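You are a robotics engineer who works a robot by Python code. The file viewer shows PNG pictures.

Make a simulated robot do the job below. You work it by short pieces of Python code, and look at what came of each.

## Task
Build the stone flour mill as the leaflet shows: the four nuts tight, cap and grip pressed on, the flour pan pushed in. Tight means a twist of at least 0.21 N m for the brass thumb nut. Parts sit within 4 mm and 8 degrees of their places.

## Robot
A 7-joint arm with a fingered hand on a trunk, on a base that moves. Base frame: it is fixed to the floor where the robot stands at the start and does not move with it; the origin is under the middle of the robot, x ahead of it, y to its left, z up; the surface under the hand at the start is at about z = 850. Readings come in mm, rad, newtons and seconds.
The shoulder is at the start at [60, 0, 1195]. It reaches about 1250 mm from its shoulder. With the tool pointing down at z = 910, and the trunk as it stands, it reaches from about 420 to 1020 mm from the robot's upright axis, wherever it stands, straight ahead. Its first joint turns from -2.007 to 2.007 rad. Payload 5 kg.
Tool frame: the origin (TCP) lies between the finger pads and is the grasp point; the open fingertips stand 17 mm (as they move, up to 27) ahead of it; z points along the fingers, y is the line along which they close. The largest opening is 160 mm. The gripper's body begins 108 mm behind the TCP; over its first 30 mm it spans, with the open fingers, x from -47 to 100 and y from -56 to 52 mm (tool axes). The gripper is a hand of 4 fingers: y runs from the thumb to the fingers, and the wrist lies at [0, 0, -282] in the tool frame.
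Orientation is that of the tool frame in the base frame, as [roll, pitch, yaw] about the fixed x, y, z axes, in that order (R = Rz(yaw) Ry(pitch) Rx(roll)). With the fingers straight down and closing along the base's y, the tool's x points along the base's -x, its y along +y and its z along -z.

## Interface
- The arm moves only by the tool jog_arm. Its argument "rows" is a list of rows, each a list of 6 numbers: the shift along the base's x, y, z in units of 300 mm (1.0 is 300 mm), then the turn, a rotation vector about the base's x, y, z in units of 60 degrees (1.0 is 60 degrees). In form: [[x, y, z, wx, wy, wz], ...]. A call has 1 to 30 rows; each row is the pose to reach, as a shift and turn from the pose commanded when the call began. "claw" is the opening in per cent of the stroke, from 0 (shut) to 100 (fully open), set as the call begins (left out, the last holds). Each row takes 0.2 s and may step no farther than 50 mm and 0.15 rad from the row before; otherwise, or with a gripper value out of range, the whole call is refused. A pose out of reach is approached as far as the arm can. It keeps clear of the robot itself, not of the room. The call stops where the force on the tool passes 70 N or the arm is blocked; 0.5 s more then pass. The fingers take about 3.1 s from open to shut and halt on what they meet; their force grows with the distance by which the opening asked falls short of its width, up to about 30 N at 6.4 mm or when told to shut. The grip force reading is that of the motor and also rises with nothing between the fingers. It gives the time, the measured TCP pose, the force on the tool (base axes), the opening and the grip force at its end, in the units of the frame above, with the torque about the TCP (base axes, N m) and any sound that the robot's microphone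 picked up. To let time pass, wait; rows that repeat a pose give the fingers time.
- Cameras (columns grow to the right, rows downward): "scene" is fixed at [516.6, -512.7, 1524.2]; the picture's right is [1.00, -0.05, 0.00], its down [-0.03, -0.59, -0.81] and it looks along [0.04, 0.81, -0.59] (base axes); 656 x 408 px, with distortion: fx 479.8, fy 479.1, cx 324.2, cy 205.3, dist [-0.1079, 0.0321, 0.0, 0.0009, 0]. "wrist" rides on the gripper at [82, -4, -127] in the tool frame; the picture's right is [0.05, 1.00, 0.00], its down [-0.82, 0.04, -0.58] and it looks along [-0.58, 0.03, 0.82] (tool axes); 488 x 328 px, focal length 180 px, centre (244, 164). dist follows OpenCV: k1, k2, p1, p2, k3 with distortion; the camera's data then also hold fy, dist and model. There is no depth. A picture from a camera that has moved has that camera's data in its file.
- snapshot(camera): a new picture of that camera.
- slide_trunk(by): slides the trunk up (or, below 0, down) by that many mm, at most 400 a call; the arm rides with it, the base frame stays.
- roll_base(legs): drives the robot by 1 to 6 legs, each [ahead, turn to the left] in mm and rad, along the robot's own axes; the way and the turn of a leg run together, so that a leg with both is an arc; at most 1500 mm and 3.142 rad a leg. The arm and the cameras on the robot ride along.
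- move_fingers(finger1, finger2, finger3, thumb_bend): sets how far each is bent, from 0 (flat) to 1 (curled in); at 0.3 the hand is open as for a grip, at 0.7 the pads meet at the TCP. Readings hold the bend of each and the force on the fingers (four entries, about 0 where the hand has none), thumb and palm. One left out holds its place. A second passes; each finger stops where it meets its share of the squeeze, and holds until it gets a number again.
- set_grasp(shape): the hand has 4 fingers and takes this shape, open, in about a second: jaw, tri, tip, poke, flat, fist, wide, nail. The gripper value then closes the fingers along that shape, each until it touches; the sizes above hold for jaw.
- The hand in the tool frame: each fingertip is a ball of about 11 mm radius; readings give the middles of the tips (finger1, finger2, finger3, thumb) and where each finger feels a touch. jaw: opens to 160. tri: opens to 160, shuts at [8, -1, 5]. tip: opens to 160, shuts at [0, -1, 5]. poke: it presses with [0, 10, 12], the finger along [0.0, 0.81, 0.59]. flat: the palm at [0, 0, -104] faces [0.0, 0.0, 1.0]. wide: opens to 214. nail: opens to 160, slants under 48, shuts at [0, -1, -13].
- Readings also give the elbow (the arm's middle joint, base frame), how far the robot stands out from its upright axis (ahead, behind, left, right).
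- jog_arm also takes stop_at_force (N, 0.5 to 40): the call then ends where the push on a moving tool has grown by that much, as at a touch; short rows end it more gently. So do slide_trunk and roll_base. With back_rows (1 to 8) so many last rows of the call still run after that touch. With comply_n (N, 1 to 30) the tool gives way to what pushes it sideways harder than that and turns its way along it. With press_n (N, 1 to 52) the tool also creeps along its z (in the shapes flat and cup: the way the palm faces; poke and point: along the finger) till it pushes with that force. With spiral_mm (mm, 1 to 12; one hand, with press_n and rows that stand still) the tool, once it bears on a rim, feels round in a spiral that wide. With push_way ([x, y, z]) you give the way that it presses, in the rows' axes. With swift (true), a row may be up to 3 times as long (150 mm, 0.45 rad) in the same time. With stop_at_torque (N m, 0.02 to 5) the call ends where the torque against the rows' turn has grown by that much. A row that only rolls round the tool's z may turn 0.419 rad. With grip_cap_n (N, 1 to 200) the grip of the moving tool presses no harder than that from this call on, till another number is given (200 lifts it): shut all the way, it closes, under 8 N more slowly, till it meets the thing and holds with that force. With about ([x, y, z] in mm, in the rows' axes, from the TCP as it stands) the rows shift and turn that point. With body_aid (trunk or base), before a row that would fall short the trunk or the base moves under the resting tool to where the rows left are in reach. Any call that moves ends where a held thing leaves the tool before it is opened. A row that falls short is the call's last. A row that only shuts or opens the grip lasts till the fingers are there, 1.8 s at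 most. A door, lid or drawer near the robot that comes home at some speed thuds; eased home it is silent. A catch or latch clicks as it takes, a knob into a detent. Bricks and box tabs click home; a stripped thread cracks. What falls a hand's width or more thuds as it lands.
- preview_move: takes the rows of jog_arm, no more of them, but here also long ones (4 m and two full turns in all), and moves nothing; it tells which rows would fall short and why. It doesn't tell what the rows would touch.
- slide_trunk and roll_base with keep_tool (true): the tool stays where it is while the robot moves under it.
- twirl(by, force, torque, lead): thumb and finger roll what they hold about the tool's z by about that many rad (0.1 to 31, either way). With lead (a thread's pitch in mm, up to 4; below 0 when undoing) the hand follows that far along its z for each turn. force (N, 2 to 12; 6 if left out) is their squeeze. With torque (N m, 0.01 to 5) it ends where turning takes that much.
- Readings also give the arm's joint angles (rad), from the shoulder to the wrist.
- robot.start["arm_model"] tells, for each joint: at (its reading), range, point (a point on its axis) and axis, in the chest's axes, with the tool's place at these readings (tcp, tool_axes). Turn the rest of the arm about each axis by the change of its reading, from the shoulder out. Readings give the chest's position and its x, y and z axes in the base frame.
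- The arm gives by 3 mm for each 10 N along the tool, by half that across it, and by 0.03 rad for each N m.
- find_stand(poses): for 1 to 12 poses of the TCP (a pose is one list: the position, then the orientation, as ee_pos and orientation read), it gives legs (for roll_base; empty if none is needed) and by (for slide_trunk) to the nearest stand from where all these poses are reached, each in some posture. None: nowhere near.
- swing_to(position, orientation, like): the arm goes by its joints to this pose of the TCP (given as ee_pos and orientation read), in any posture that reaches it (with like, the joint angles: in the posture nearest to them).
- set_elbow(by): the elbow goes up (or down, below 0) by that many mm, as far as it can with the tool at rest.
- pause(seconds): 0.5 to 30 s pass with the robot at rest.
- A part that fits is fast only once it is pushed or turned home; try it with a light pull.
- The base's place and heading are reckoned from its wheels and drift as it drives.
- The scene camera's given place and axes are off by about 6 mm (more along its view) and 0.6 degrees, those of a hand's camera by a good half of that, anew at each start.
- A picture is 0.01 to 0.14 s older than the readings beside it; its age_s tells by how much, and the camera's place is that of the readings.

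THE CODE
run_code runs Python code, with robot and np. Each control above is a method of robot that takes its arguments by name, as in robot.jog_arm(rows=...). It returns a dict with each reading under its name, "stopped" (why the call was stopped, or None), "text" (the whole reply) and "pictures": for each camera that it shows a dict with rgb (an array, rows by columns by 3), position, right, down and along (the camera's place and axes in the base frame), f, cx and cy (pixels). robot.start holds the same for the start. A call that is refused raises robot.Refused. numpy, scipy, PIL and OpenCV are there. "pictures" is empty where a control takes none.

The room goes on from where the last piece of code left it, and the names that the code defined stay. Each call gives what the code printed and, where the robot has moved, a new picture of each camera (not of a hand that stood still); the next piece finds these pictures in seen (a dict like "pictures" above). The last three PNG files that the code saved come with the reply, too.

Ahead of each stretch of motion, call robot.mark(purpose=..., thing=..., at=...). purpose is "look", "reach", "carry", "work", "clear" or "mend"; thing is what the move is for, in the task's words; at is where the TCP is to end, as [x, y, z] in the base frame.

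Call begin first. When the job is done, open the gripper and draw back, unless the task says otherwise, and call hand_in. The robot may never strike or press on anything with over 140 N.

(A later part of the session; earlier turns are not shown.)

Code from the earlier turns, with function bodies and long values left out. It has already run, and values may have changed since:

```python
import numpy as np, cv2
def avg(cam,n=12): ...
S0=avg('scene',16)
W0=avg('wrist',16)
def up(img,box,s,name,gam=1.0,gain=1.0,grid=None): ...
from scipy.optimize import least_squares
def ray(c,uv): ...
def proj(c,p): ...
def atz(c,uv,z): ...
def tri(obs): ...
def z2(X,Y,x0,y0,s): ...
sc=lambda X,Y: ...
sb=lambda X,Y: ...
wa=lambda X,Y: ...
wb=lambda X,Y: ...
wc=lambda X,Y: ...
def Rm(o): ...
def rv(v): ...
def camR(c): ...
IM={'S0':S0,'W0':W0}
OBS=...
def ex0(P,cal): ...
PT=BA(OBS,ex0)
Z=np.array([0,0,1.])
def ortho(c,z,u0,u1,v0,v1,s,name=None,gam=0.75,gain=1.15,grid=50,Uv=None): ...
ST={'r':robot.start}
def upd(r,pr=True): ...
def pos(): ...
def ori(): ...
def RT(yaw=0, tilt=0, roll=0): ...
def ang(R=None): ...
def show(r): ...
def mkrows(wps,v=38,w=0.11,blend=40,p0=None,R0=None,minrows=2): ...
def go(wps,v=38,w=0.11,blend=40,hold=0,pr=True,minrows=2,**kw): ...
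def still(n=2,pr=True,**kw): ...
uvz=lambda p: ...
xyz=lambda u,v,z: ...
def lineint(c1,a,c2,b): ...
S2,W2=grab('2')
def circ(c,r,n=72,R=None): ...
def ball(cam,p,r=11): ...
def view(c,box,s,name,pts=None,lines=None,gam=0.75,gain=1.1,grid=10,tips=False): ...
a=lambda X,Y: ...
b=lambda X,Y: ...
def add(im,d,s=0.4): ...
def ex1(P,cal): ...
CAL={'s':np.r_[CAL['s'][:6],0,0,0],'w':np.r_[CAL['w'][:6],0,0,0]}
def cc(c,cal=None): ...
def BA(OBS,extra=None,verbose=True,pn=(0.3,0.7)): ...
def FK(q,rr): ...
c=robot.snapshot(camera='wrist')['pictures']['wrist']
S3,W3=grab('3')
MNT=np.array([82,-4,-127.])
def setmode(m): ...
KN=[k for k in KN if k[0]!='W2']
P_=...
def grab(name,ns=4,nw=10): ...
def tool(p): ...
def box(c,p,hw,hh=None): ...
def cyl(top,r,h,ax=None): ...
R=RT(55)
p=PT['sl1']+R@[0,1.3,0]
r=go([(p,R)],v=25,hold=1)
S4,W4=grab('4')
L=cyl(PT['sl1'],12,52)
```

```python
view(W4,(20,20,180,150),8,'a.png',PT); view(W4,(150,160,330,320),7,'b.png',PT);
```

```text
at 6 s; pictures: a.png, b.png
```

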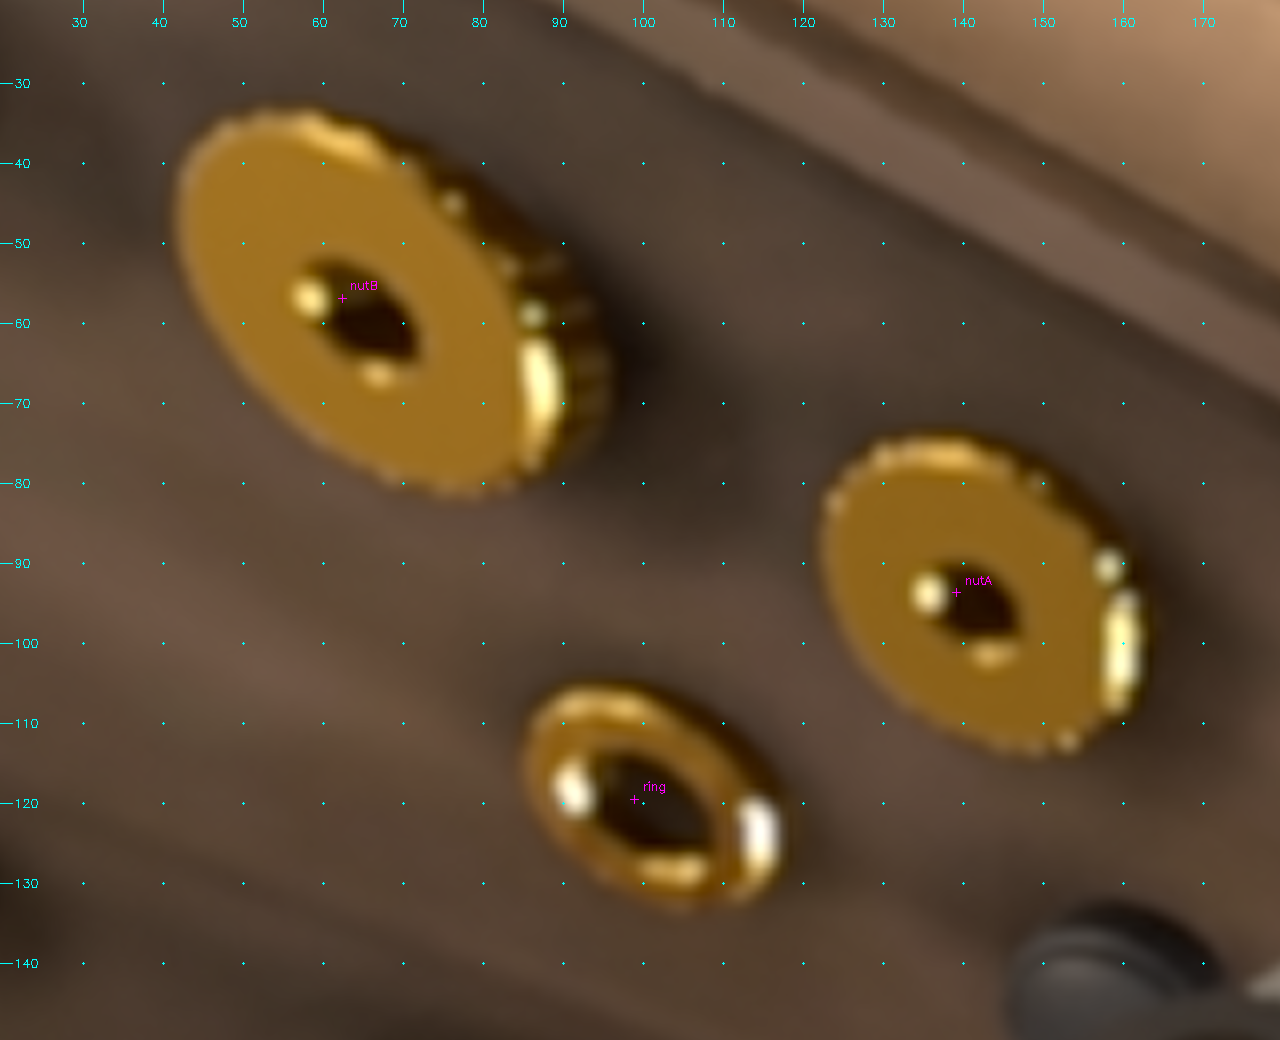

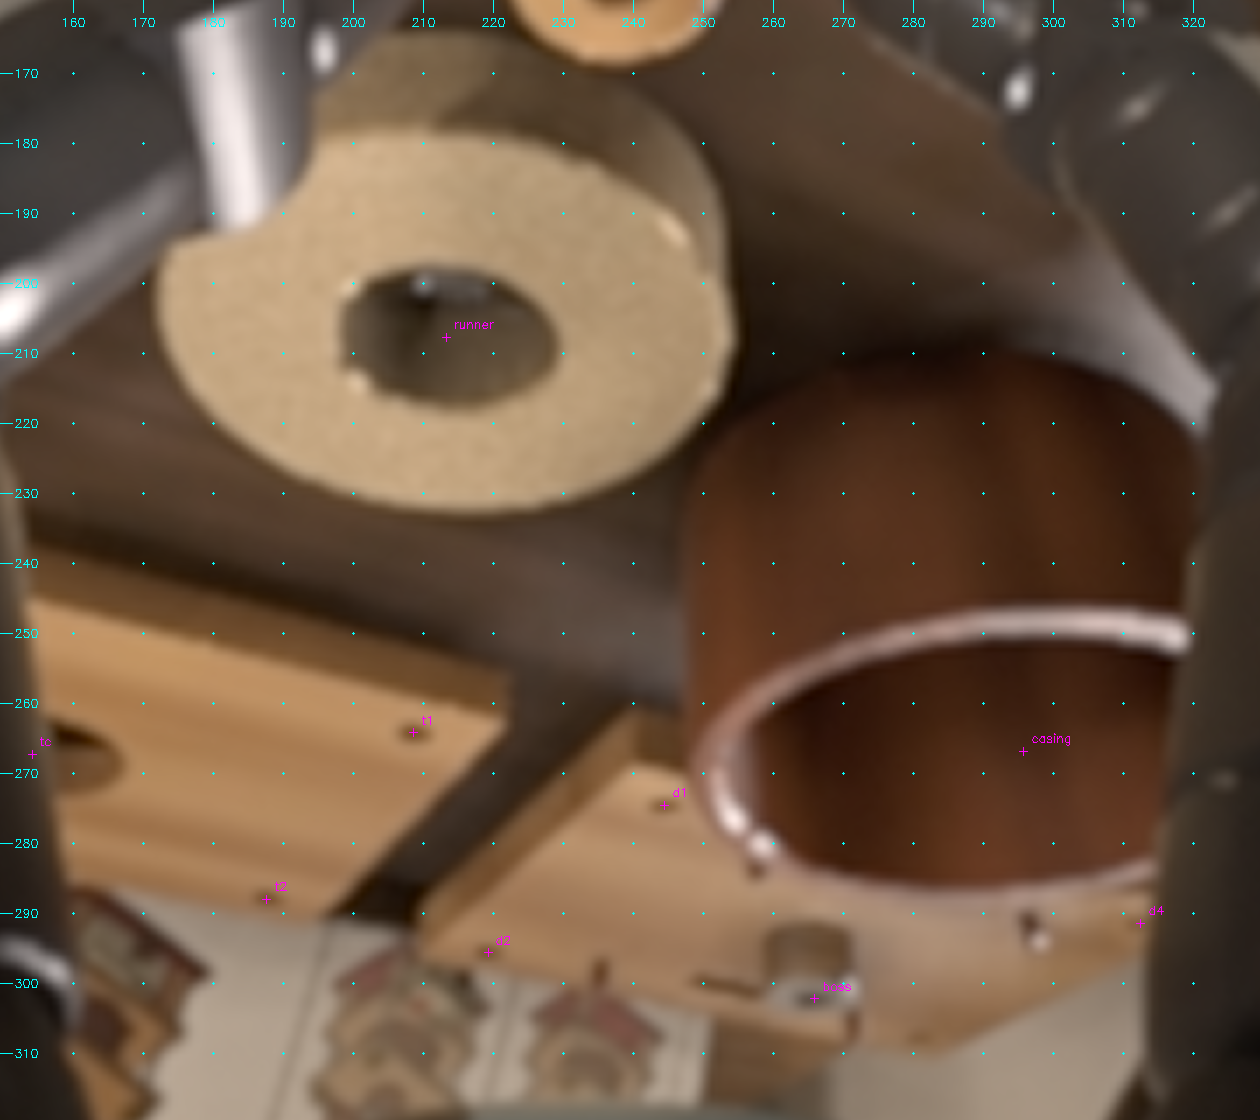

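```python
a=lambda X,Y:z2(X,Y,20,20,8); b=lambda X,Y:z2(X,Y,150,160,7)
add('W4',{'nutB':a(358,317),'nutA':a(971,610),'ring':a(648,808),'sl1':z2(610,457,170,105,9),'runner':b(448,339),'t1':b(415,734),'t2':b(266,899),'d1':b(663,805),'d2':b(487,952),'boss':b(812,999)})
KN+=[('S4',1,z2(402,393,*box(S4,pos(),45,35)[:2],12),0.5),('W4',1,(282,155.3),1.0),('W4',3,(194.5,151.5),1.2)]
for m in ('cam','tcp'):
    setmode(m); P_=BA(OBS,ex1,['sl1','nutB','baseNL'],pn=(1.2,1.0))
    print(camR(W4)@np.zeros(3))
print({k:(camR(IM[k]).T@IM[k]['dp']).round(1).tolist() for k in ('W0','W2','W4')})
```

```text
cal s [-0.36 -1.45  2.55  4.11 -2.16  4.86  1.44  0.05  0.13] [3.26 2.74 6.55 3.15 3.52 2.88 6.08 0.97 0.98]
cal w [ 3.5   0.26  7.03 -4.51 -1.11 -2.64  2.01 -0.72 -0.46] [0.88 0.78 1.89 3.45 3.23 2.93 5.27 0.66 0.74] cost 16.106065778207363 226
{'W0': [0.0, 0.0, 0.2, -0.1, -0.2, 0.1], 'W2': [0.3, -1.4, 0.2, -0.1, -0.0, 0.3], 'W4': [0.3, 0.9, -0.6, 0.1, 0.3, -0.4]}
baseNL [585.21  45.83 861.23] [1.5  1.84 1.71] [('S0', [0.2, -0.2]), ('W0', [-0.1, -0.2])]
nutB [482.85 178.31 875.19] [0.96 1.28 1.38] [('S0', [0.2, -0.1]), ('W0', [-0.2, 0.2]), ('W2', [0.0, -0.1]), ('W4', [0.1, -0.0])]
sl1 [406.73 298.98 911.52] [0.76 1.13 1.27] [('S0', [-0.1, -0.0]), ('W0', [0.2, -0.1]), ('W2', [-0.1, -0.3]), ('W4', [-0.0, 0.1])]
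[0. 0. 0.]
cal s [-0.62 -0.93  4.01  4.34 -2.81  5.87  2.79  0.07  0.12] [3.27 2.73 6.71 3.13 3.55 2.91 6.22 0.97 0.98]
cal w [ 2.01 -1.69  8.21 -4.74 -1.77 -2.53  2.75 -0.68 -0.71] [0.9  0.8  1.94 3.55 3.27 2.96 5.37 0.65 0.77] cost 16.266228534035722 226
{'W0': [0.2, 0.9, -0.0, -0.2, -0.2, 0.1], 'W2': [0.1, 0.4, 0.7, -0.2, -0.1, 0.2], 'W4': [-0.1, -0.2, -0.8, 0.2, 0.2, -0.3]}
baseNL [583.99  45.51 862.14] [1.51 1.81 1.73] [('S0', [0.2, -0.2]), ('W0', [-0.2, -0.2])]
nutB [482.04 177.51 876.08] [0.97 1.28 1.4 ] [('S0', [0.1, -0.0]), ('W0', [-0.2, 0.2]), ('W2', [0.0, -0.0]), ('W4', [0.1, -0.0])]
sl1 [406.27 297.61 912.35] [0.77 1.12 1.28] [('S0', [-0.1, 0.0]), ('W0', [0.1, -0.1]), ('W2', [-0.1, -0.2]), ('W4', [-0.0, 0.1])]
[0. 0. 0.]
{'W0': [-0.7, -0.3, -0.4], 'W2': [1.4, -1.1, -2.2], 'W4': [1.6, 2.2, -1.7]}
at 6 s; pictures: none, as the robot has not moved
```

```python
setmode('tcp'); PT.update(P_)
def tmove(d,n=2,hold=0,rot=None,frame='tool',pr=True,**kw):
    d=ori()@np.array(d,float) if frame=='tool' else np.array(d,float)
    rot=np.zeros(3) if rot is None else np.array(rot,float)
    rows=[list(np.r_[d/300,rot/60]*(i+1)/n) for i in range(n)]; rows+=[rows[-1]]*hold
    return upd(robot.jog_arm(rows=rows,**kw),pr)
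r=tmove([2.3,-1.2,1.0],n=1,hold=4,claw=0,grip_cap_n=12)
print(r['text'])
S5,W5=grab('5')
view(W5,(170,105,310,205),9,'a.png',PT,cyl(PT['sl1'],12,52),tips=True); view(S5,box(S5,pos(),45,35),12,'b.png',PT,cyl(PT['sl1'],12,52),tips=True); print(W5['dp'])
```

```text
t=7.0 pos [406.4 298.  907.5] ypr [54.92, -0.06, 0.09] F [0.6, -0.2, 0.9] T [-0.01, 0.04, -0.01] w 17.8 gf 8.3 ff [0.1, 2.0, 0.0, 0.0, 1.9, 0.0] stop: None
    {'mean force': [-0.28, -0.27, -0.06], 'touch': [None, [-0.5, 11.1, 7.3], None, [1.0, -12.0, 4.3]], "joints allow a turn about the tool's z of": [5.934, -2.269]}
clock: 7.0
ee_pos: [406.4, 298.0, 907.5]
orientation: [3.14, 0.001, -2.183]
wrist_force: [0.6, -0.2, 0.9]
mean force: [-0.28, -0.27, -0.06]
ft_torque: [-0.01, 0.04, -0.01]
grip_width: 17.8
grip_force: 8.3
shape: tip
bend: [0.02, 0.65, 0.02, 0.65]
finger forces: [0.1, 2.0, 0.0, 0.0, 1.9, 0.0]
fingertips: [[29.8, 124.9, -15.1], [0.3, 19.0, 7.3], [-30.8, 125.3, -15.1], [0.0, -23.8, 4.2]]
touch: [-, [-0.5, 11.1, 7.3], -, [1.0, -12.0, 4.3]]
joint angles: [-0.368, 0.524, 0.389, 2.339, -0.562, 0.361, -1.286]
elbow: [320.9, 117.9, 1609.4]
joints allow a turn about the tool's z of: [5.934, -2.269]
trunk travel left (down, up): [-550.0, 440.0]
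robot x, y, heading: [-3.8, -1.0, -0.002]
stands out: [478.0, 310.0, 412.0, 350.0]
chest position: [0.4, 1.3, 1194.2]
chest axes: [[1.0, 0.0, -0.0001], [0.0, 1.0, -0.0002], [0.0001, 0.0002, 1.0]]
[ 0.94 -0.83  1.01]
at 7 s; pictures: scene, wrist, a.png, b.png
```

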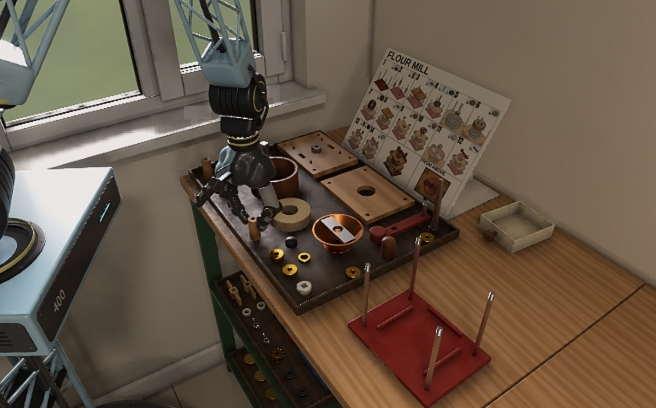

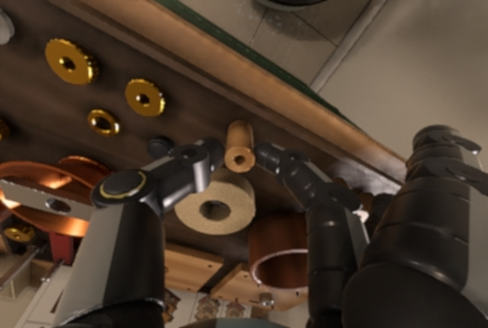

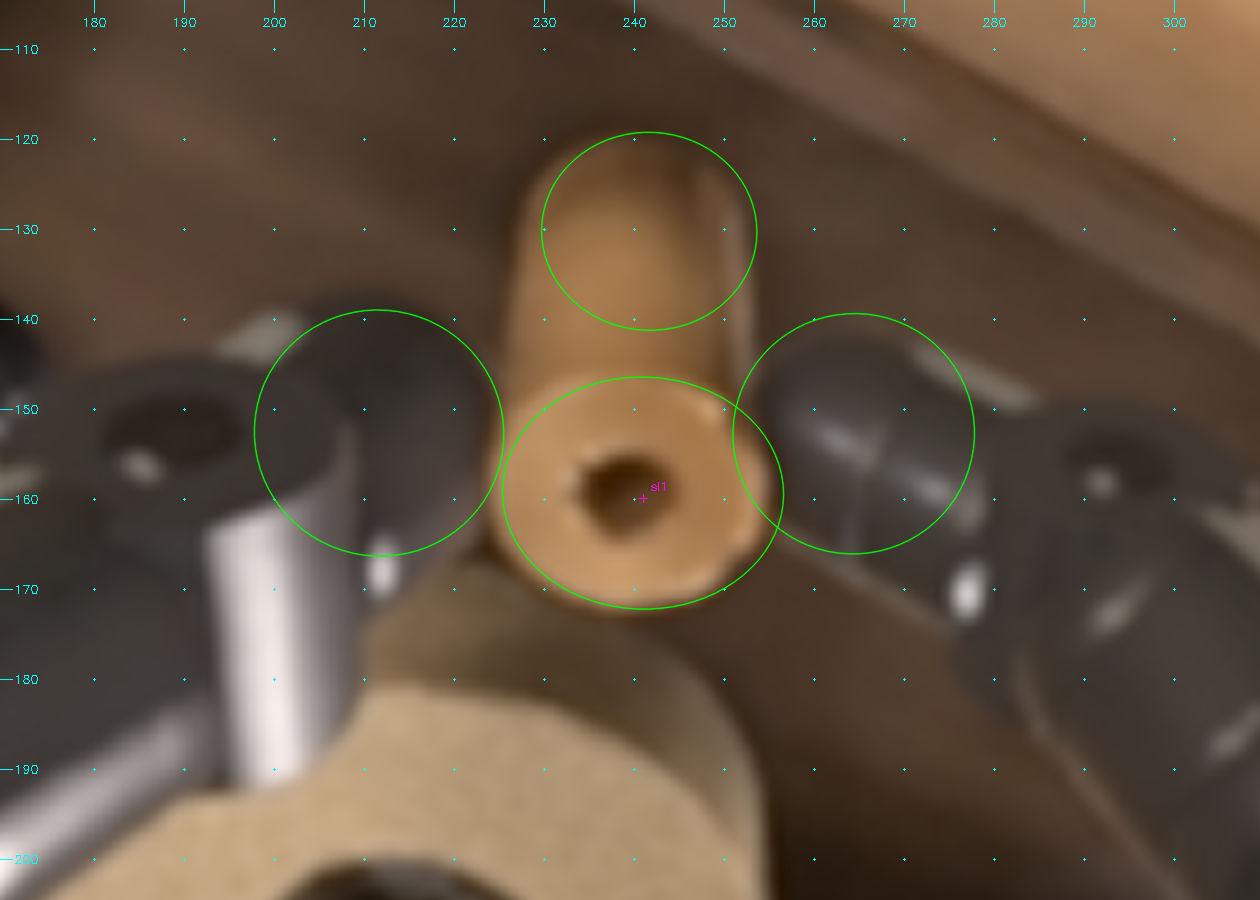

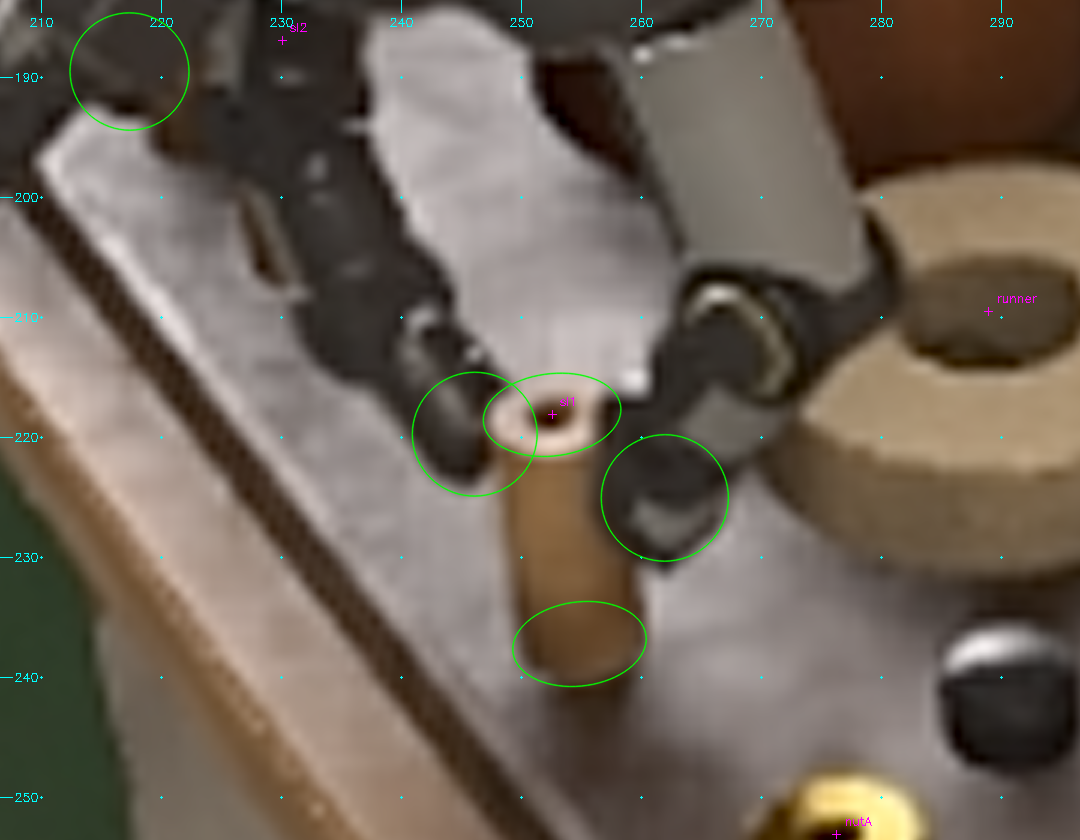

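```python
zr=PT['rodFLt'][2]
for n,uv in {'NL':sb(187,422),'FL':sb(440,291),'FR':sb(808,568),'NR':sb(547,739)}.items():
    PT[n]=atz(cc(S0),uv,zr); print(n,PT[n],uvz(PT[n]))
for n,uv in {'NL':sb(169,730),'FL':sb(400,595),'FR':sb(720,871),'NR':sb(484,1044)}.items():
    print(n,atz(cc(S0),uv,PT['baseNL'][2]))
robot.mark(purpose='carry',thing='first wooden sleeve',at=[611,38,912])
r=still(2)
if r['finger forces'][1]>5:
    p=pos(); R=RT(10); tgt=PT['NL']+R@[0,1.3,0]+Z*(47+12)
    r=go([(p+Z*70,None),(tgt+[-40,50,15],R),(tgt,R)],blend=[50,40],hold=1)
    S6,W6=grab('6')
    view(W6,(170,85,310,185),9,'a.png',PT,tips=True); view(S6,box(S6,pos()-Z*30,45,45),12,'b.png',PT,tips=True); print(W6['dp'],r['fingertips'])
```

```text
NL [ 609.64   37.5  1011.  ] [ 549.07 -267.56 1011.  ]
FL [ 701.69   95.25 1011.  ] [ 657.63 -262.63 1011.  ]
FR [ 783.31  -37.48 1011.  ] [ 663.3  -418.34 1011.  ]
NR [ 691.2   -94.29 1011.  ] [ 555.16 -422.43 1011.  ]
NL [610.79  39.71 862.14]
FL [703.92  97.64 862.14]
FR [786.39 -33.53 862.14]
NR [693.62 -91.96 862.14]
t=7.9 pos [406.4 298.  907.2] ypr [54.92, -0.06, -0.03] F [-0.6, 0.2, -0.7] T [-0.01, -0.01, 0.01] w 19.7 gf 11.6 ff [0.1, 9.5, 0.0, 0.0, 9.6, 0.0] stop: None
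    {'mean force': [-0.1, 0.2, 0.11], 'touch': [None, [-1.5, 9.8, 6.3], None, [1.2, -12.0, 3.4]], "joints allow a turn about the tool's z of": [5.934, -2.269]}
t=11.1 pos [ 607.2   38.4 1071.4] ypr [10.35, 0.11, 0.15] F [0.3, 0.9, 0.2] T [0.0, 0.02, 0.03] w 19.7 gf 12.1 ff [0.1, 9.6, 0.1, 0.0, 9.6, 0.1] stop: None
    {'touch': [None, [-1.1, 10.1, 6.1], None, [1.0, -11.5, 3.7]], "joints allow a turn about the tool's z of": [5.76, -2.269]}
[-0.54  1.06  0.05] [[29.3, 98.0, 3.6], [-0.4, 17.4, 6.1], [-29.9, 95.2, 3.5], [-0.5, -22.2, 3.1]]
at 11 s; pictures: scene, wrist, a.png, b.png
```

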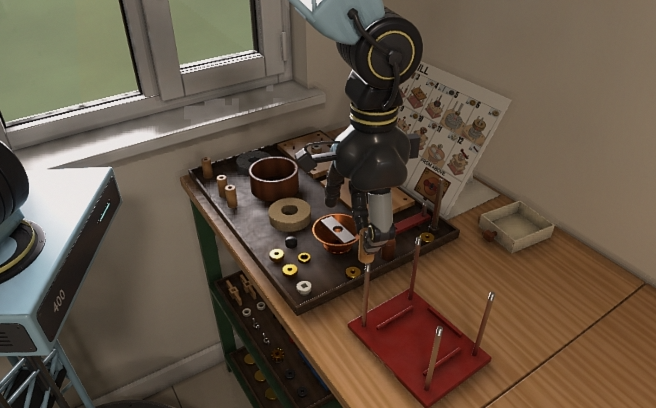

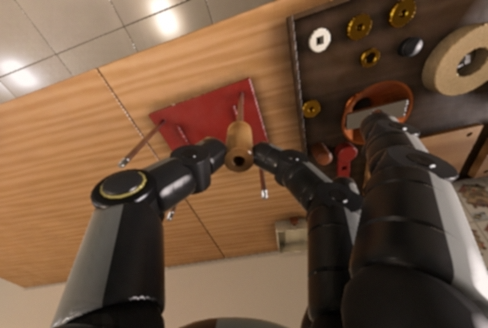

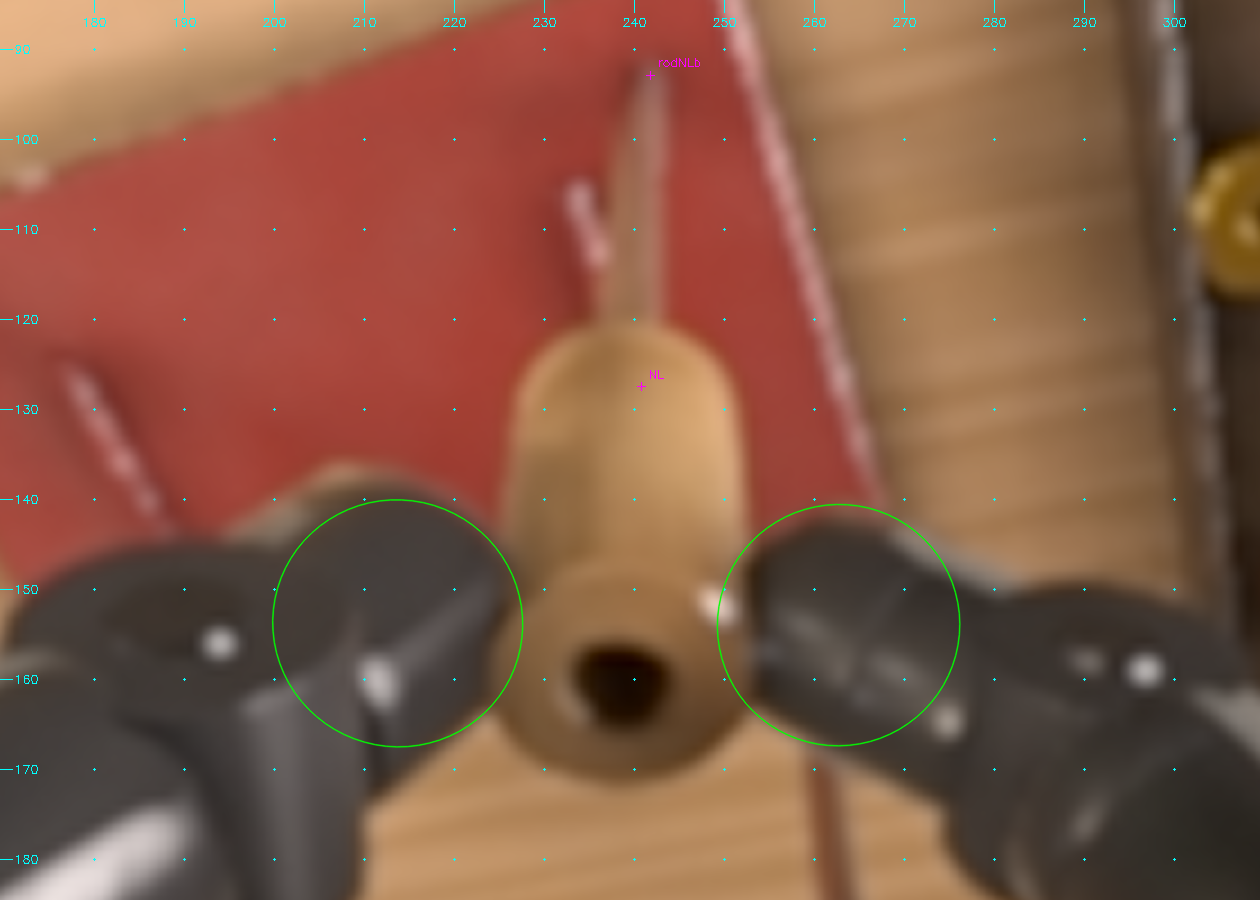

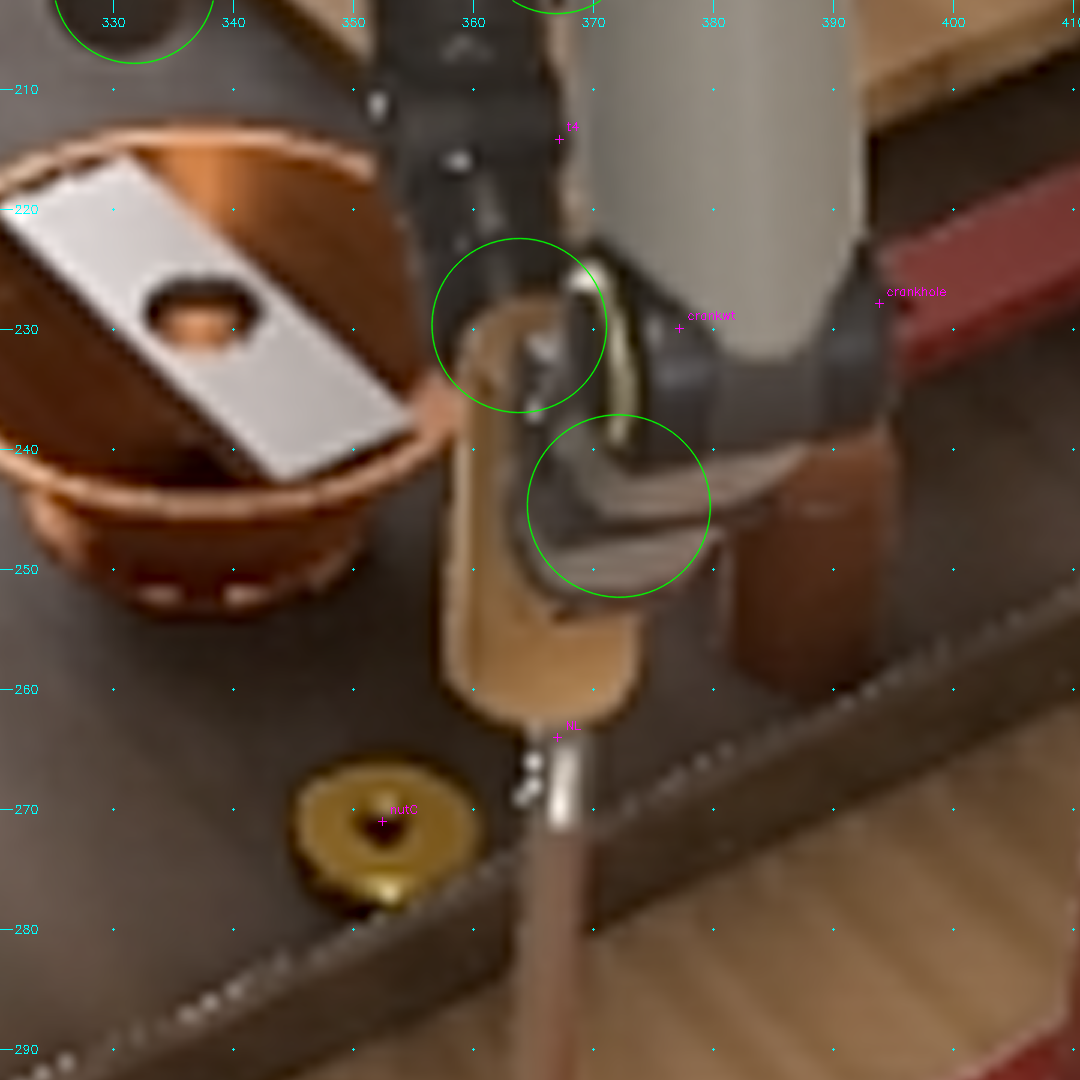

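```python
view(W6,(105,65,285,225),8,'a.png',PT); view(W6,(275,0,435,130),8,'b.png',PT);
view(S0,(340,225,510,408),7,'c.png',PT);
```

```text
at 11 s; pictures: a.png, b.png, c.png
```

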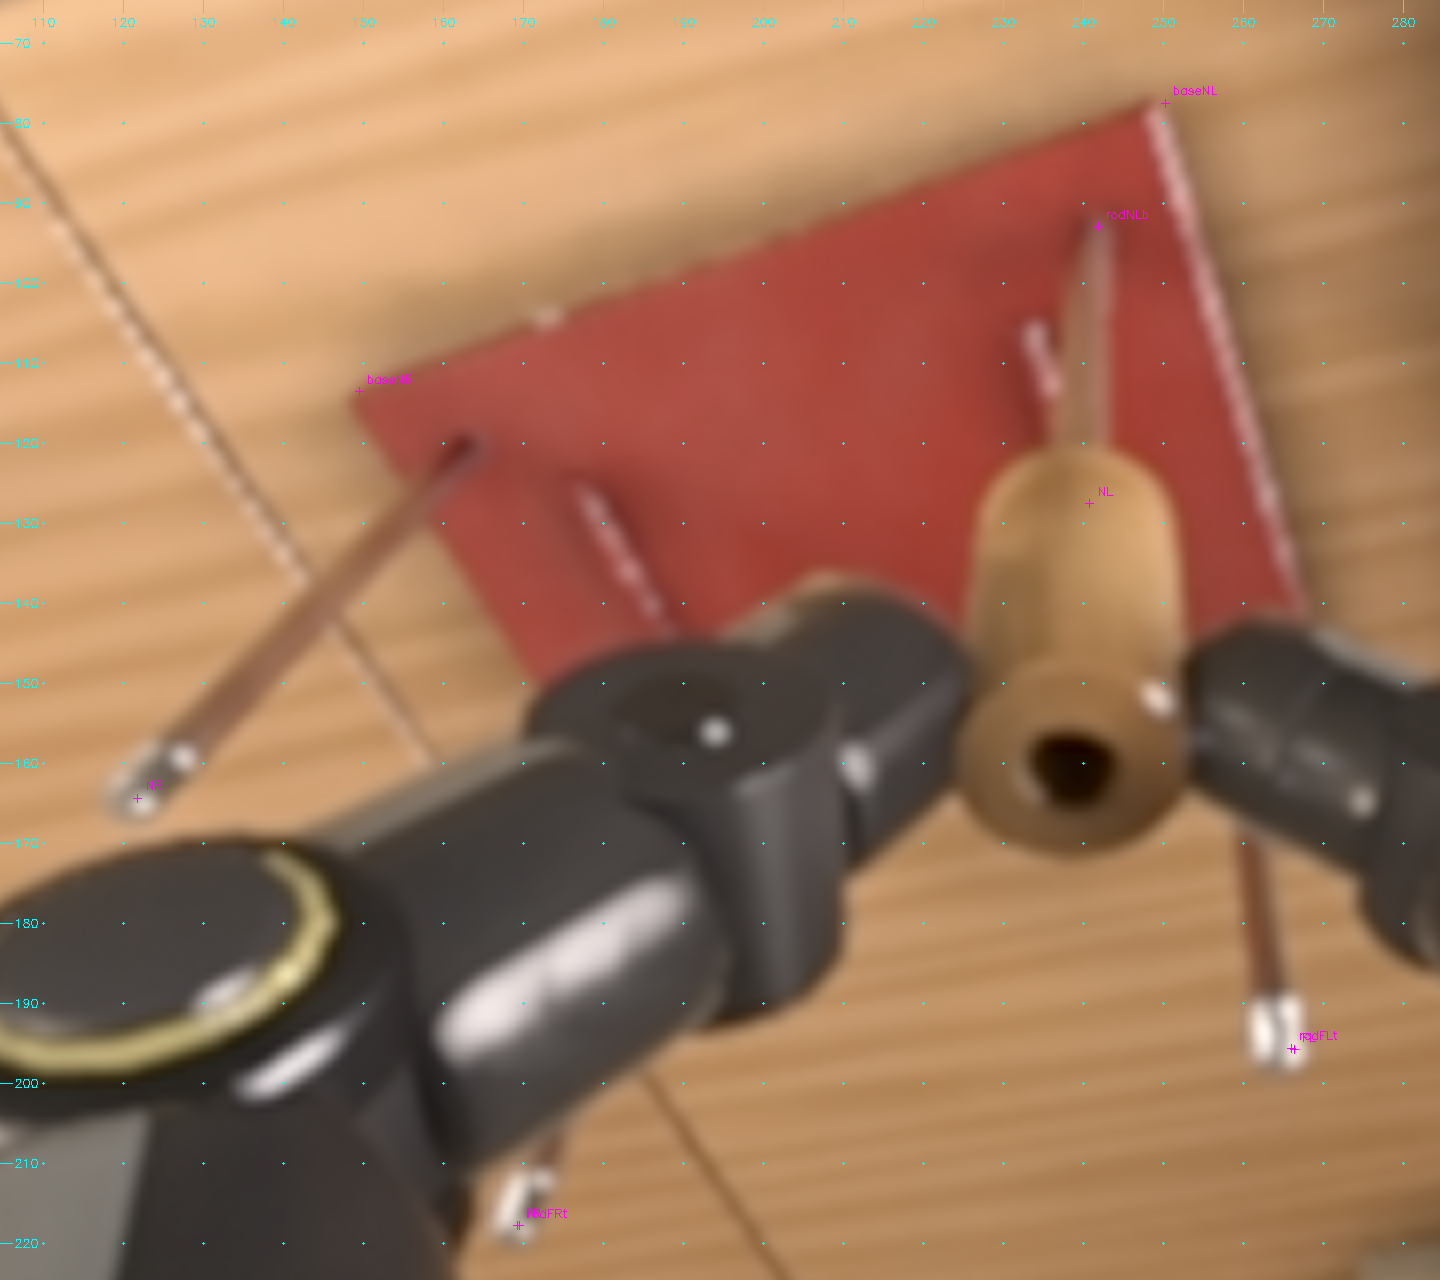

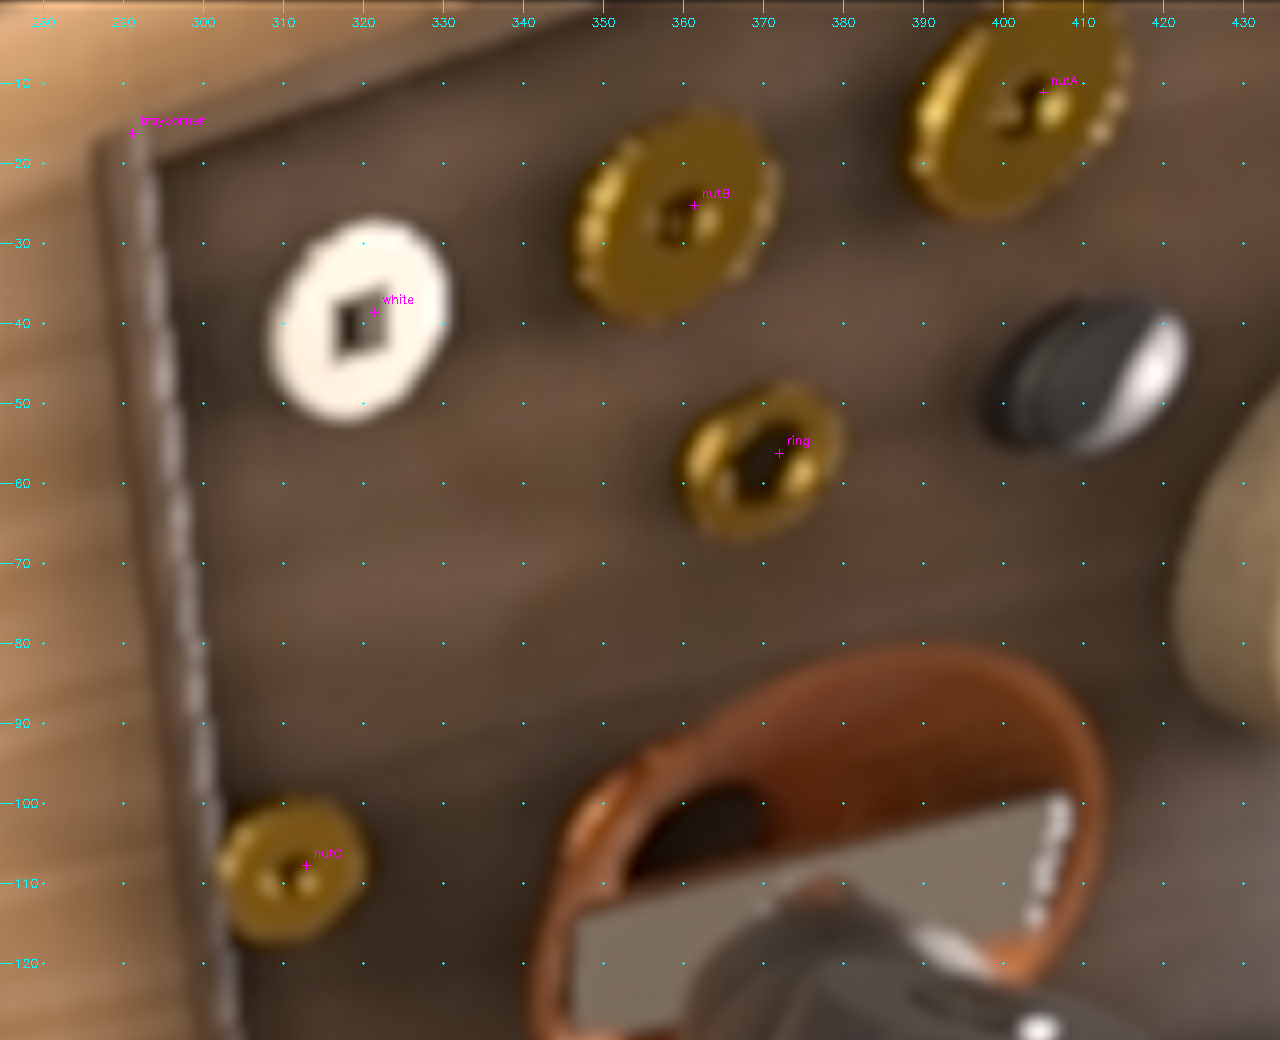

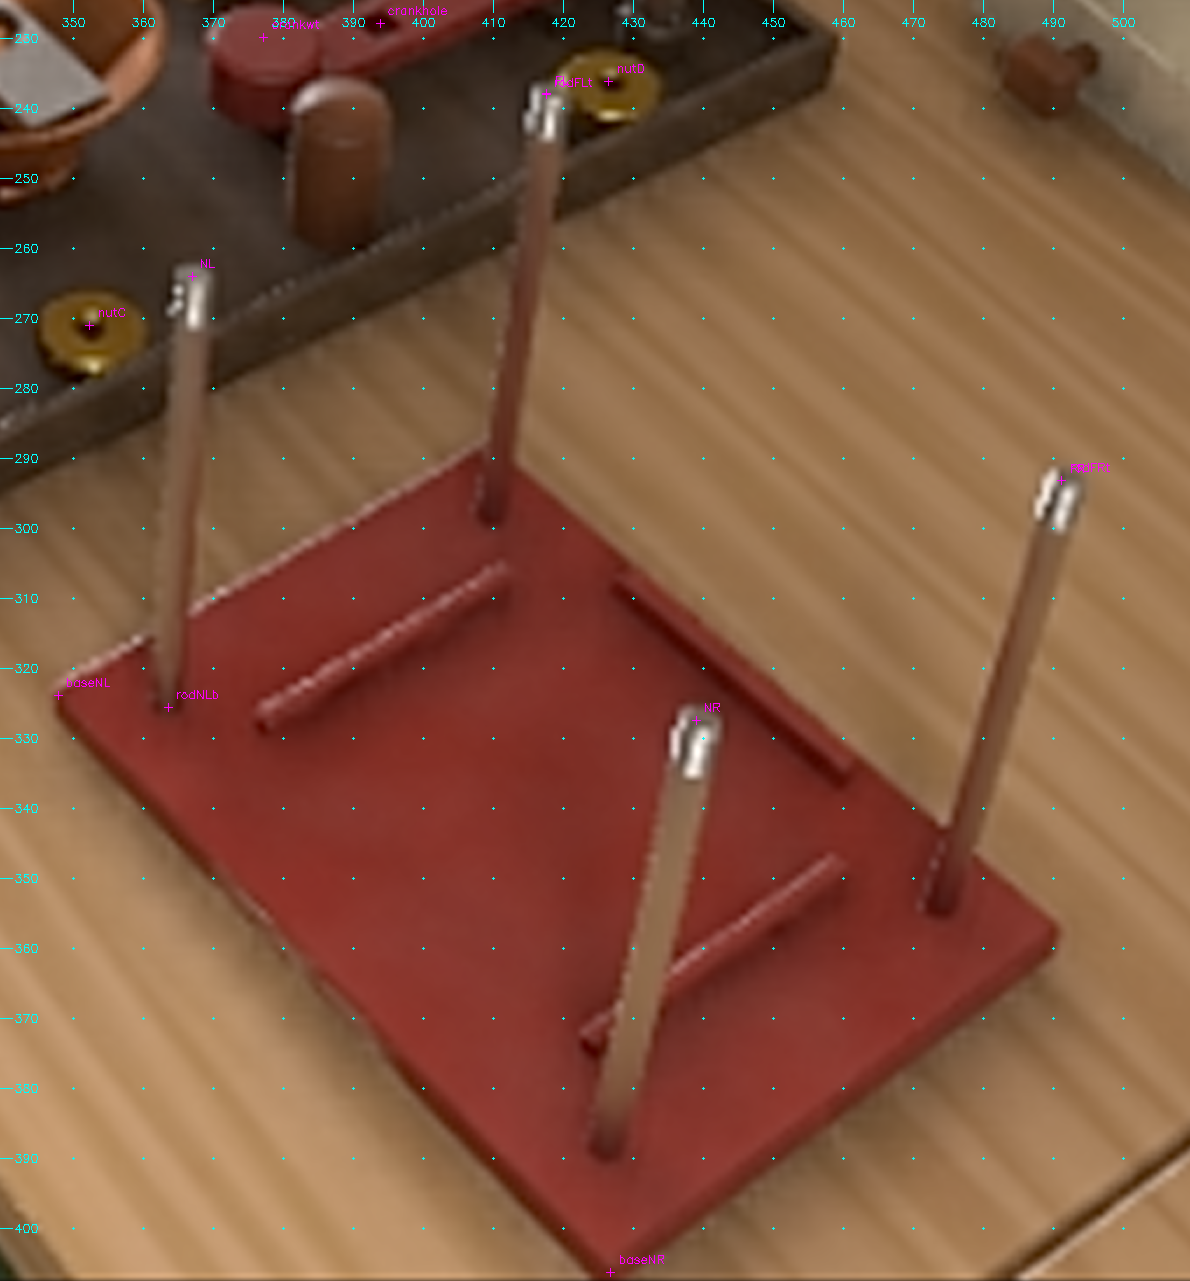

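```python
from scipy.ndimage import map_coordinates, gaussian_filter
a=lambda X,Y:z2(X,Y,105,65,8); b=lambda X,Y:z2(X,Y,275,0,8); c=lambda X,Y:z2(X,Y,340,225,7)
OBS=[o for o in OBS if o[0] not in('casing','traycorner')]
add('W6',{'white':b(360,324),'nutB':b(681,219),'nutA':b(1026,105),'ring':b(763,464),'nutC':b(293,872),'rodNRt':a(131,797),'rodFLt':a(1278,1046),'rodFRt':a(513,1224),'rodNLb':a(1094,228),'rodNRb':a(466,446),'baseNL':a(1157,100),'baseNR':a(350,400)})
add('S0',{'rodNRt':c(696,719),'rodNRb':c(607,1143)})
GR=[['sl1','sl2'],['nutA','nutB','nutC','nutD'],['t1','t2','t3','t4','tc'],['d1','d2','d4'],['rodFLt','rodFRt','rodNRt'],['baseNL','baseNR','rodNLb','rodNRb']]
KN.append(('S6',3,z2(612,512,*box(S6,pos()-Z*30,45,45)[:2],12),0.8))
def cc(c,cal=None,fix=True):
    x=(cal or CAL)['s' if 'dist' in c else 'w']
    if cal is None and fix and 'fix' in c: x=x.copy(); x[:6]+=c['fix']
    R0=c.get('_R0')
    if R0 is None: R0=c['_R0']=camR(c)
    R=R0@rv(x[3:6]*1e-3)
    d=dict(c); d['position']=np.array(c['position'])+R0@x[:3]; d['right'],d['down'],d['along']=R.T
    if 'dp' in c: d['position']=d['position']+c['dp']
    k=1+x[6]*1e-3; d['f']=c['f']*k; d['fy']=c.get('fy',c['f'])*k; d['cx']=c['cx']+x[7]; d['cy']=c['cy']+x[8]
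    return d
def truepose(c):
    k1,k0=cc(c),cc(c,fix=False); R1,R0=camR(k1),camR(k0); D=R1@R0.T
    return k1['position']+D@(c['tcp']-k0['position']), D@c['R']
def BA(OBS,extra=None,verbose=True,pn=(1.2,1.2)):
    names=sorted(set(o[0] for o in OBS))
    names=[n for n in names if sum(o[0]==n for o in OBS)>=2]
    O=[o for o in OBS if o[0] in names]
    p0=[tri([(cc(IM[o[1]]),o[2]) for o in O if o[0]==n])[0] for n in names]
    ims=sorted(set(o[1] for o in O)); wi=[i for i in ims if i[0]=='W']; nw=len(wi)
    x0=np.r_[CAL['s'],CAL['w'],np.ravel([IM[i].get('fix',np.zeros(6)) for i in wi]),np.ravel(p0)]
    idx={n:i for i,n in enumerate(names)}
    grp={i:(np.array([idx[o[0]] for o in O if o[1]==i]),np.array([o[2] for o in O if o[1]==i]),np.array([o[3] for o in O if o[1]==i])) for i in ims}
    def cam(x,i):
        cal={'s':x[:9],'w':x[9:18].copy()}
        if i in wi: j=wi.index(i); cal['w'][:6]+=x[18+6*j:24+6*j]
        return cc(IM[i],cal)
    def f(x):
        cal={'s':x[:9],'w':x[9:18]}; Pn=x[18+6*nw:].reshape(-1,3); r=[]
        for i in ims:
            ii,uv,s=grp[i]
            r.append(((np.atleast_2d(proj(cam(x,i),Pn[ii]))-uv)/s[:,None]).ravel())
        r.append(x[:9]/np.array([5,5,9,8,8,8,8,1,1])); r.append(x[9:18]/np.array([3.5,3.5,6,5,5,5,8,1,1]))
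        r.append(x[18:18+6*nw]/np.tile([pn[0]]*3+[pn[1]]*3,nw))
        if extra: r.append(np.array(extra({n:Pn[idx[n]] for n in names},cal),float))
        return np.concatenate(r)
    s=least_squares(f,x0,loss='soft_l1',f_scale=1.5,max_nfev=30)
    x=s.x; CAL['s']=x[:9]; CAL['w']=x[9:18]
    Pn={n:x[18+6*nw:].reshape(-1,3)[idx[n]] for n in names}
    cov=np.linalg.inv(s.jac.T@s.jac); sd=np.sqrt(np.diag(cov))
    print('cal s',CAL['s'],sd[:9]); print('cal w',CAL['w'],sd[9:18],'cost',s.cost,len(s.fun))
    for j,i in enumerate(wi):
        IM[i]['fix']=x[18+6*j:24+6*j]; print(i,'true-read',truepose(IM[i])[0]-IM[i]['tcp'],'cam-read',-IM[i]['dp'],IM[i]['fix'][3:])
    for n in names:
        if verbose is True or (verbose and n in verbose): print(n,Pn[n],sd[18+6*nw:].reshape(-1,3)[idx[n]],[(o[1],np.round(proj(cam(x,o[1]),Pn[n])-o[2],1).tolist()) for o in O if o[0]==n])
    return Pn
def ex2(P,cal):
    r=ex1(P,cal); r+=list((P['rodNRt']-P['rodNRb'])[:2]/0.5); return r
PT.update(BA(OBS,ex2,['sl1','white','baseNL','baseNR','rodNLb','rodNRb','rodNRt','rodFLt','rodFRt']))
# ---- edge fitter
def axR(ax):
    ax=np.array(ax,float)/np.linalg.norm(ax); a=np.cross([0,1,0],ax);a/=np.linalg.norm(a); return np.c_[a,np.cross(ax,a),ax]
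def sides(k,p0,p1,r,n=14):
    p0=np.array(p0,float);p1=np.array(p1,float); ax=(p1-p0)/np.linalg.norm(p1-p0)
    d=k['position']-p0; d=d-ax*(d@ax); L=np.linalg.norm(d); d/=L; e=np.cross(ax,d); ca=r/L; sa=np.sqrt(1-ca*ca)
    t=np.linspace(0,1,n)[:,None]
    return [p0+(p1-p0)*t+r*(ca*d+s*sa*e) for s in (1,-1)]
def arc(k,c,r,ax=Z,mid=0,half=75,n=16):
    # arc of a circle, centred on the side facing the camera (mid=0) or away (mid=180)
    ax=np.array(ax,float)/np.linalg.norm(ax); d=k['position']-c; d=d-ax*(d@ax); d/=np.linalg.norm(d); e=np.cross(ax,d)
    t=np.radians(mid+np.linspace(-half,half,n))[:,None]
    return np.array(c)+r*(np.cos(t)*d+np.sin(t)*e)
def efit(model,x0,sig,cams,rng=(3,2,1.5,1.2),thr=4,se=0.35,ok=None,pr=True):
    x0=np.array(x0,float); x=x0.copy(); sig=np.array(sig,float); ks=[cc(c) for c in cams]
    ims=[np.sqrt(np.maximum(c['rgb'],0)/255)*160 if c.get('dark') else c['rgb'] for c in cams]
    for R_ in rng:
        D=[]
        for j,(k,im) in enumerate(zip(ks,ims)):
            Ls=model(x,k,j); qs=[np.atleast_2d(proj(k,L)) for L in Ls]
            if not qs: D.append(None); continue
            tg=np.vstack([np.gradient(q,axis=0) for q in qs]); q=np.vstack(qs); tg/=np.linalg.norm(tg,axis=1)[:,None]+1e-9; nr=np.c_[-tg[:,1],tg[:,0]]
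            t=np.arange(-R_-0.75,R_+0.76,0.125)
            S=q[:,None]+nr[:,None]*t[None,:,None]
            prof=np.stack([np.mean([map_coordinates(im[...,ch],[S[...,1]+o*tg[:,1:2],S[...,0]+o*tg[:,0:1]],order=1,mode='nearest') for o in(-0.7,0,0.7)],0) for ch in range(3)],-1)
            g=np.linalg.norm(prof[:,12:]-prof[:,:-12],axis=-1)/1.5; tt=t[6:-6]
            i=g.argmax(1); gm=g.max(1); w=np.maximum(g-0.75*gm[:,None],0)*(abs(tt[None]-tt[i][:,None])<1.01); off=(w*tt).sum(1)/(w.sum(1)+1e-9)
            good=(gm>thr)&(i>0)&(i<len(tt)-1)&(q[:,0]>1)&(q[:,1]>1)&(q[:,0]<im.shape[1]-2)&(q[:,1]<im.shape[0]-2)
            if ok: good&=ok(q,j)
            D.append((q+nr*off[:,None],nr,good))
        def f(x):
            r=[(x-x0)/sig]
            for j,(k,d) in enumerate(zip(ks,D)):
                if d is None: continue
                q=np.atleast_2d(proj(k,np.vstack(model(x,k,j)))); r.append((((q-d[0])*d[1]).sum(1)/se)[d[2]])
            return np.concatenate(r)
        s=least_squares(f,x,loss='cauchy',f_scale=1.5); x=s.x
    sd=np.sqrt(np.diag(np.linalg.inv(s.jac.T@s.jac))); res=s.fun[len(x):]*se
    if pr: print('fit',x,'sd',sd,'n',len(res),'mad',np.median(abs(res)).round(2) if len(res) else None)
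    return x
def rodm(x,k,j): return sides(k,[x[0],x[1],875],[x[0],x[1],985],x[2],24)
xr=efit(rodm,[610.5,39,4],[3,3,1],[S0,W0,W6])
def slm(x,k,j):
    ax=np.array([x[3],x[4],100.]);ax/=np.linalg.norm(ax); b=x[:3]; t=b+ax*x[6]
    if j==0: return sides(k,b,b+ax*28,x[5])+[arc(k,b,x[5],ax,0,85),arc(k,t,x[5],ax,180,70),arc(k,t,x[7],ax,180,175,24)]
    return sides(k,b,b+ax*9,x[5],6)+sides(k,b+ax*9,t,x[5])[1:]+[arc(k,b,x[5],ax,0,85)]
tp,tR=truepose(W6)
xs=efit(slm,[tp[0],tp[1]-2,tp[2]-47,0,0,11.6,52,4.5],[3,3,3,3,3,0.5,2,0.5],[W6,S6])
print('bottom - rod',xs[:2]-xr[:2],'in tool',tR.T@(xs[:3]-tp))
view(W6,(195,85,285,180),11,'a.png',None,slm(xs,cc(W6),0)+rodm(xr,cc(W6),0)); view(S6,(340,215,395,300),12,'b.png',None,slm(xs,cc(S6),1)+rodm(xr,cc(S6),0));
```

```text
cal s [ 0.71 -0.82 -0.55  4.22 -3.72  6.83  5.97  0.23  0.22] [2.3  2.07 5.77 2.82 3.08 2.37 5.98 0.98 0.99]
cal w [ 1.95 -1.26  8.1  -2.49  0.06 -3.82 -0.36 -0.61 -0.67] [0.87 0.76 1.79 2.93 2.47 2.18 4.68 0.59 0.71] cost 28.11977579338514 259
W0 true-read [1.16 0.1  0.57] cam-read [ 0.47  0.72 -0.18] [-0.36 -0.45  0.31]
W2 true-read [ 0.42  0.64 -0.34] cam-read [ 2.36  1.07 -1.13] [-0.3  -0.28  0.37]
W4 true-read [-0.3  -0.79  0.39] cam-read [ 0.91 -1.48 -2.68] [ 0.29  0.13 -0.25]
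W6 true-read [-0.33  0.92  0.33] cam-read [ 0.54 -1.06 -0.05] [ 0.05  0.7  -0.62]
baseNL [583.35  44.81 863.93] [1.02 1.37 1.67] [('S0', [-0.2, -0.8]), ('W0', [-1.2, -0.2]), ('W6', [-0.1, 0.7])]
baseNR [ 688.61 -123.15  863.94] [1.49 1.77 1.68] [('S0', [0.5, -0.3]), ('W0', [0.3, 0.0]), ('W6', [-0.0, -0.1])]
rodFLt [ 702.01   94.18 1010.54] [1.05 1.31 1.28] [('S0', [-0.1, 0.4]), ('W0', [0.2, -0.2]), ('W6', [0.0, 0.2])]
rodFRt [ 784.36  -37.5  1010.42] [1.37 1.56 1.31] [('S0', [-0.1, -0.2]), ('W0', [-0.0, 0.1]), ('W6', [-0.2, 0.1])]
rodNLb [610.37  37.59 863.95] [1.12 1.42 1.68] [('S0', [-0.2, -0.0]), ('W0', [0.6, -0.6]), ('W6', [-0.1, 0.0])]
rodNRb [692.82 -94.83 864.15] [1.25 1.58 1.69] [('W6', [1.0, -0.3]), ('S0', [-0.2, 0.9])]
rodNRt [ 692.3   -94.84 1010.5 ] [1.19 1.52 1.3 ] [('W6', [0.0, 0.3]), ('S0', [0.2, 0.1])]
sl1 [406.1  297.32 912.7 ] [0.72 1.08 1.21] [('S0', [-0.1, 0.0]), ('W0', [0.1, -0.1]), ('W2', [-0.1, -0.2]), ('W4', [-0.0, 0.2])]
white [509.06 130.3  876.7 ] [0.77 1.11 1.31] [('S0', [0.2, -0.0]), ('W0', [0.1, 0.2]), ('W2', [0.0, -0.1]), ('W6', [0.1, -0.2])]
fit [610.07  37.1    4.16] sd [0.12 0.1  0.08] n 115 mad 0.25
fit [ 607.08   36.45 1025.32    2.32    2.02   12.19   49.71    4.16] sd [0.15 0.09 0.32 1.08 0.36 0.06 0.69 0.1 ] n 123 mad 0.2
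bottom - rod [-2.99 -0.64] in tool [ 0.21 -2.99 46.41]
at 11 s; pictures: a.png, b.png
```

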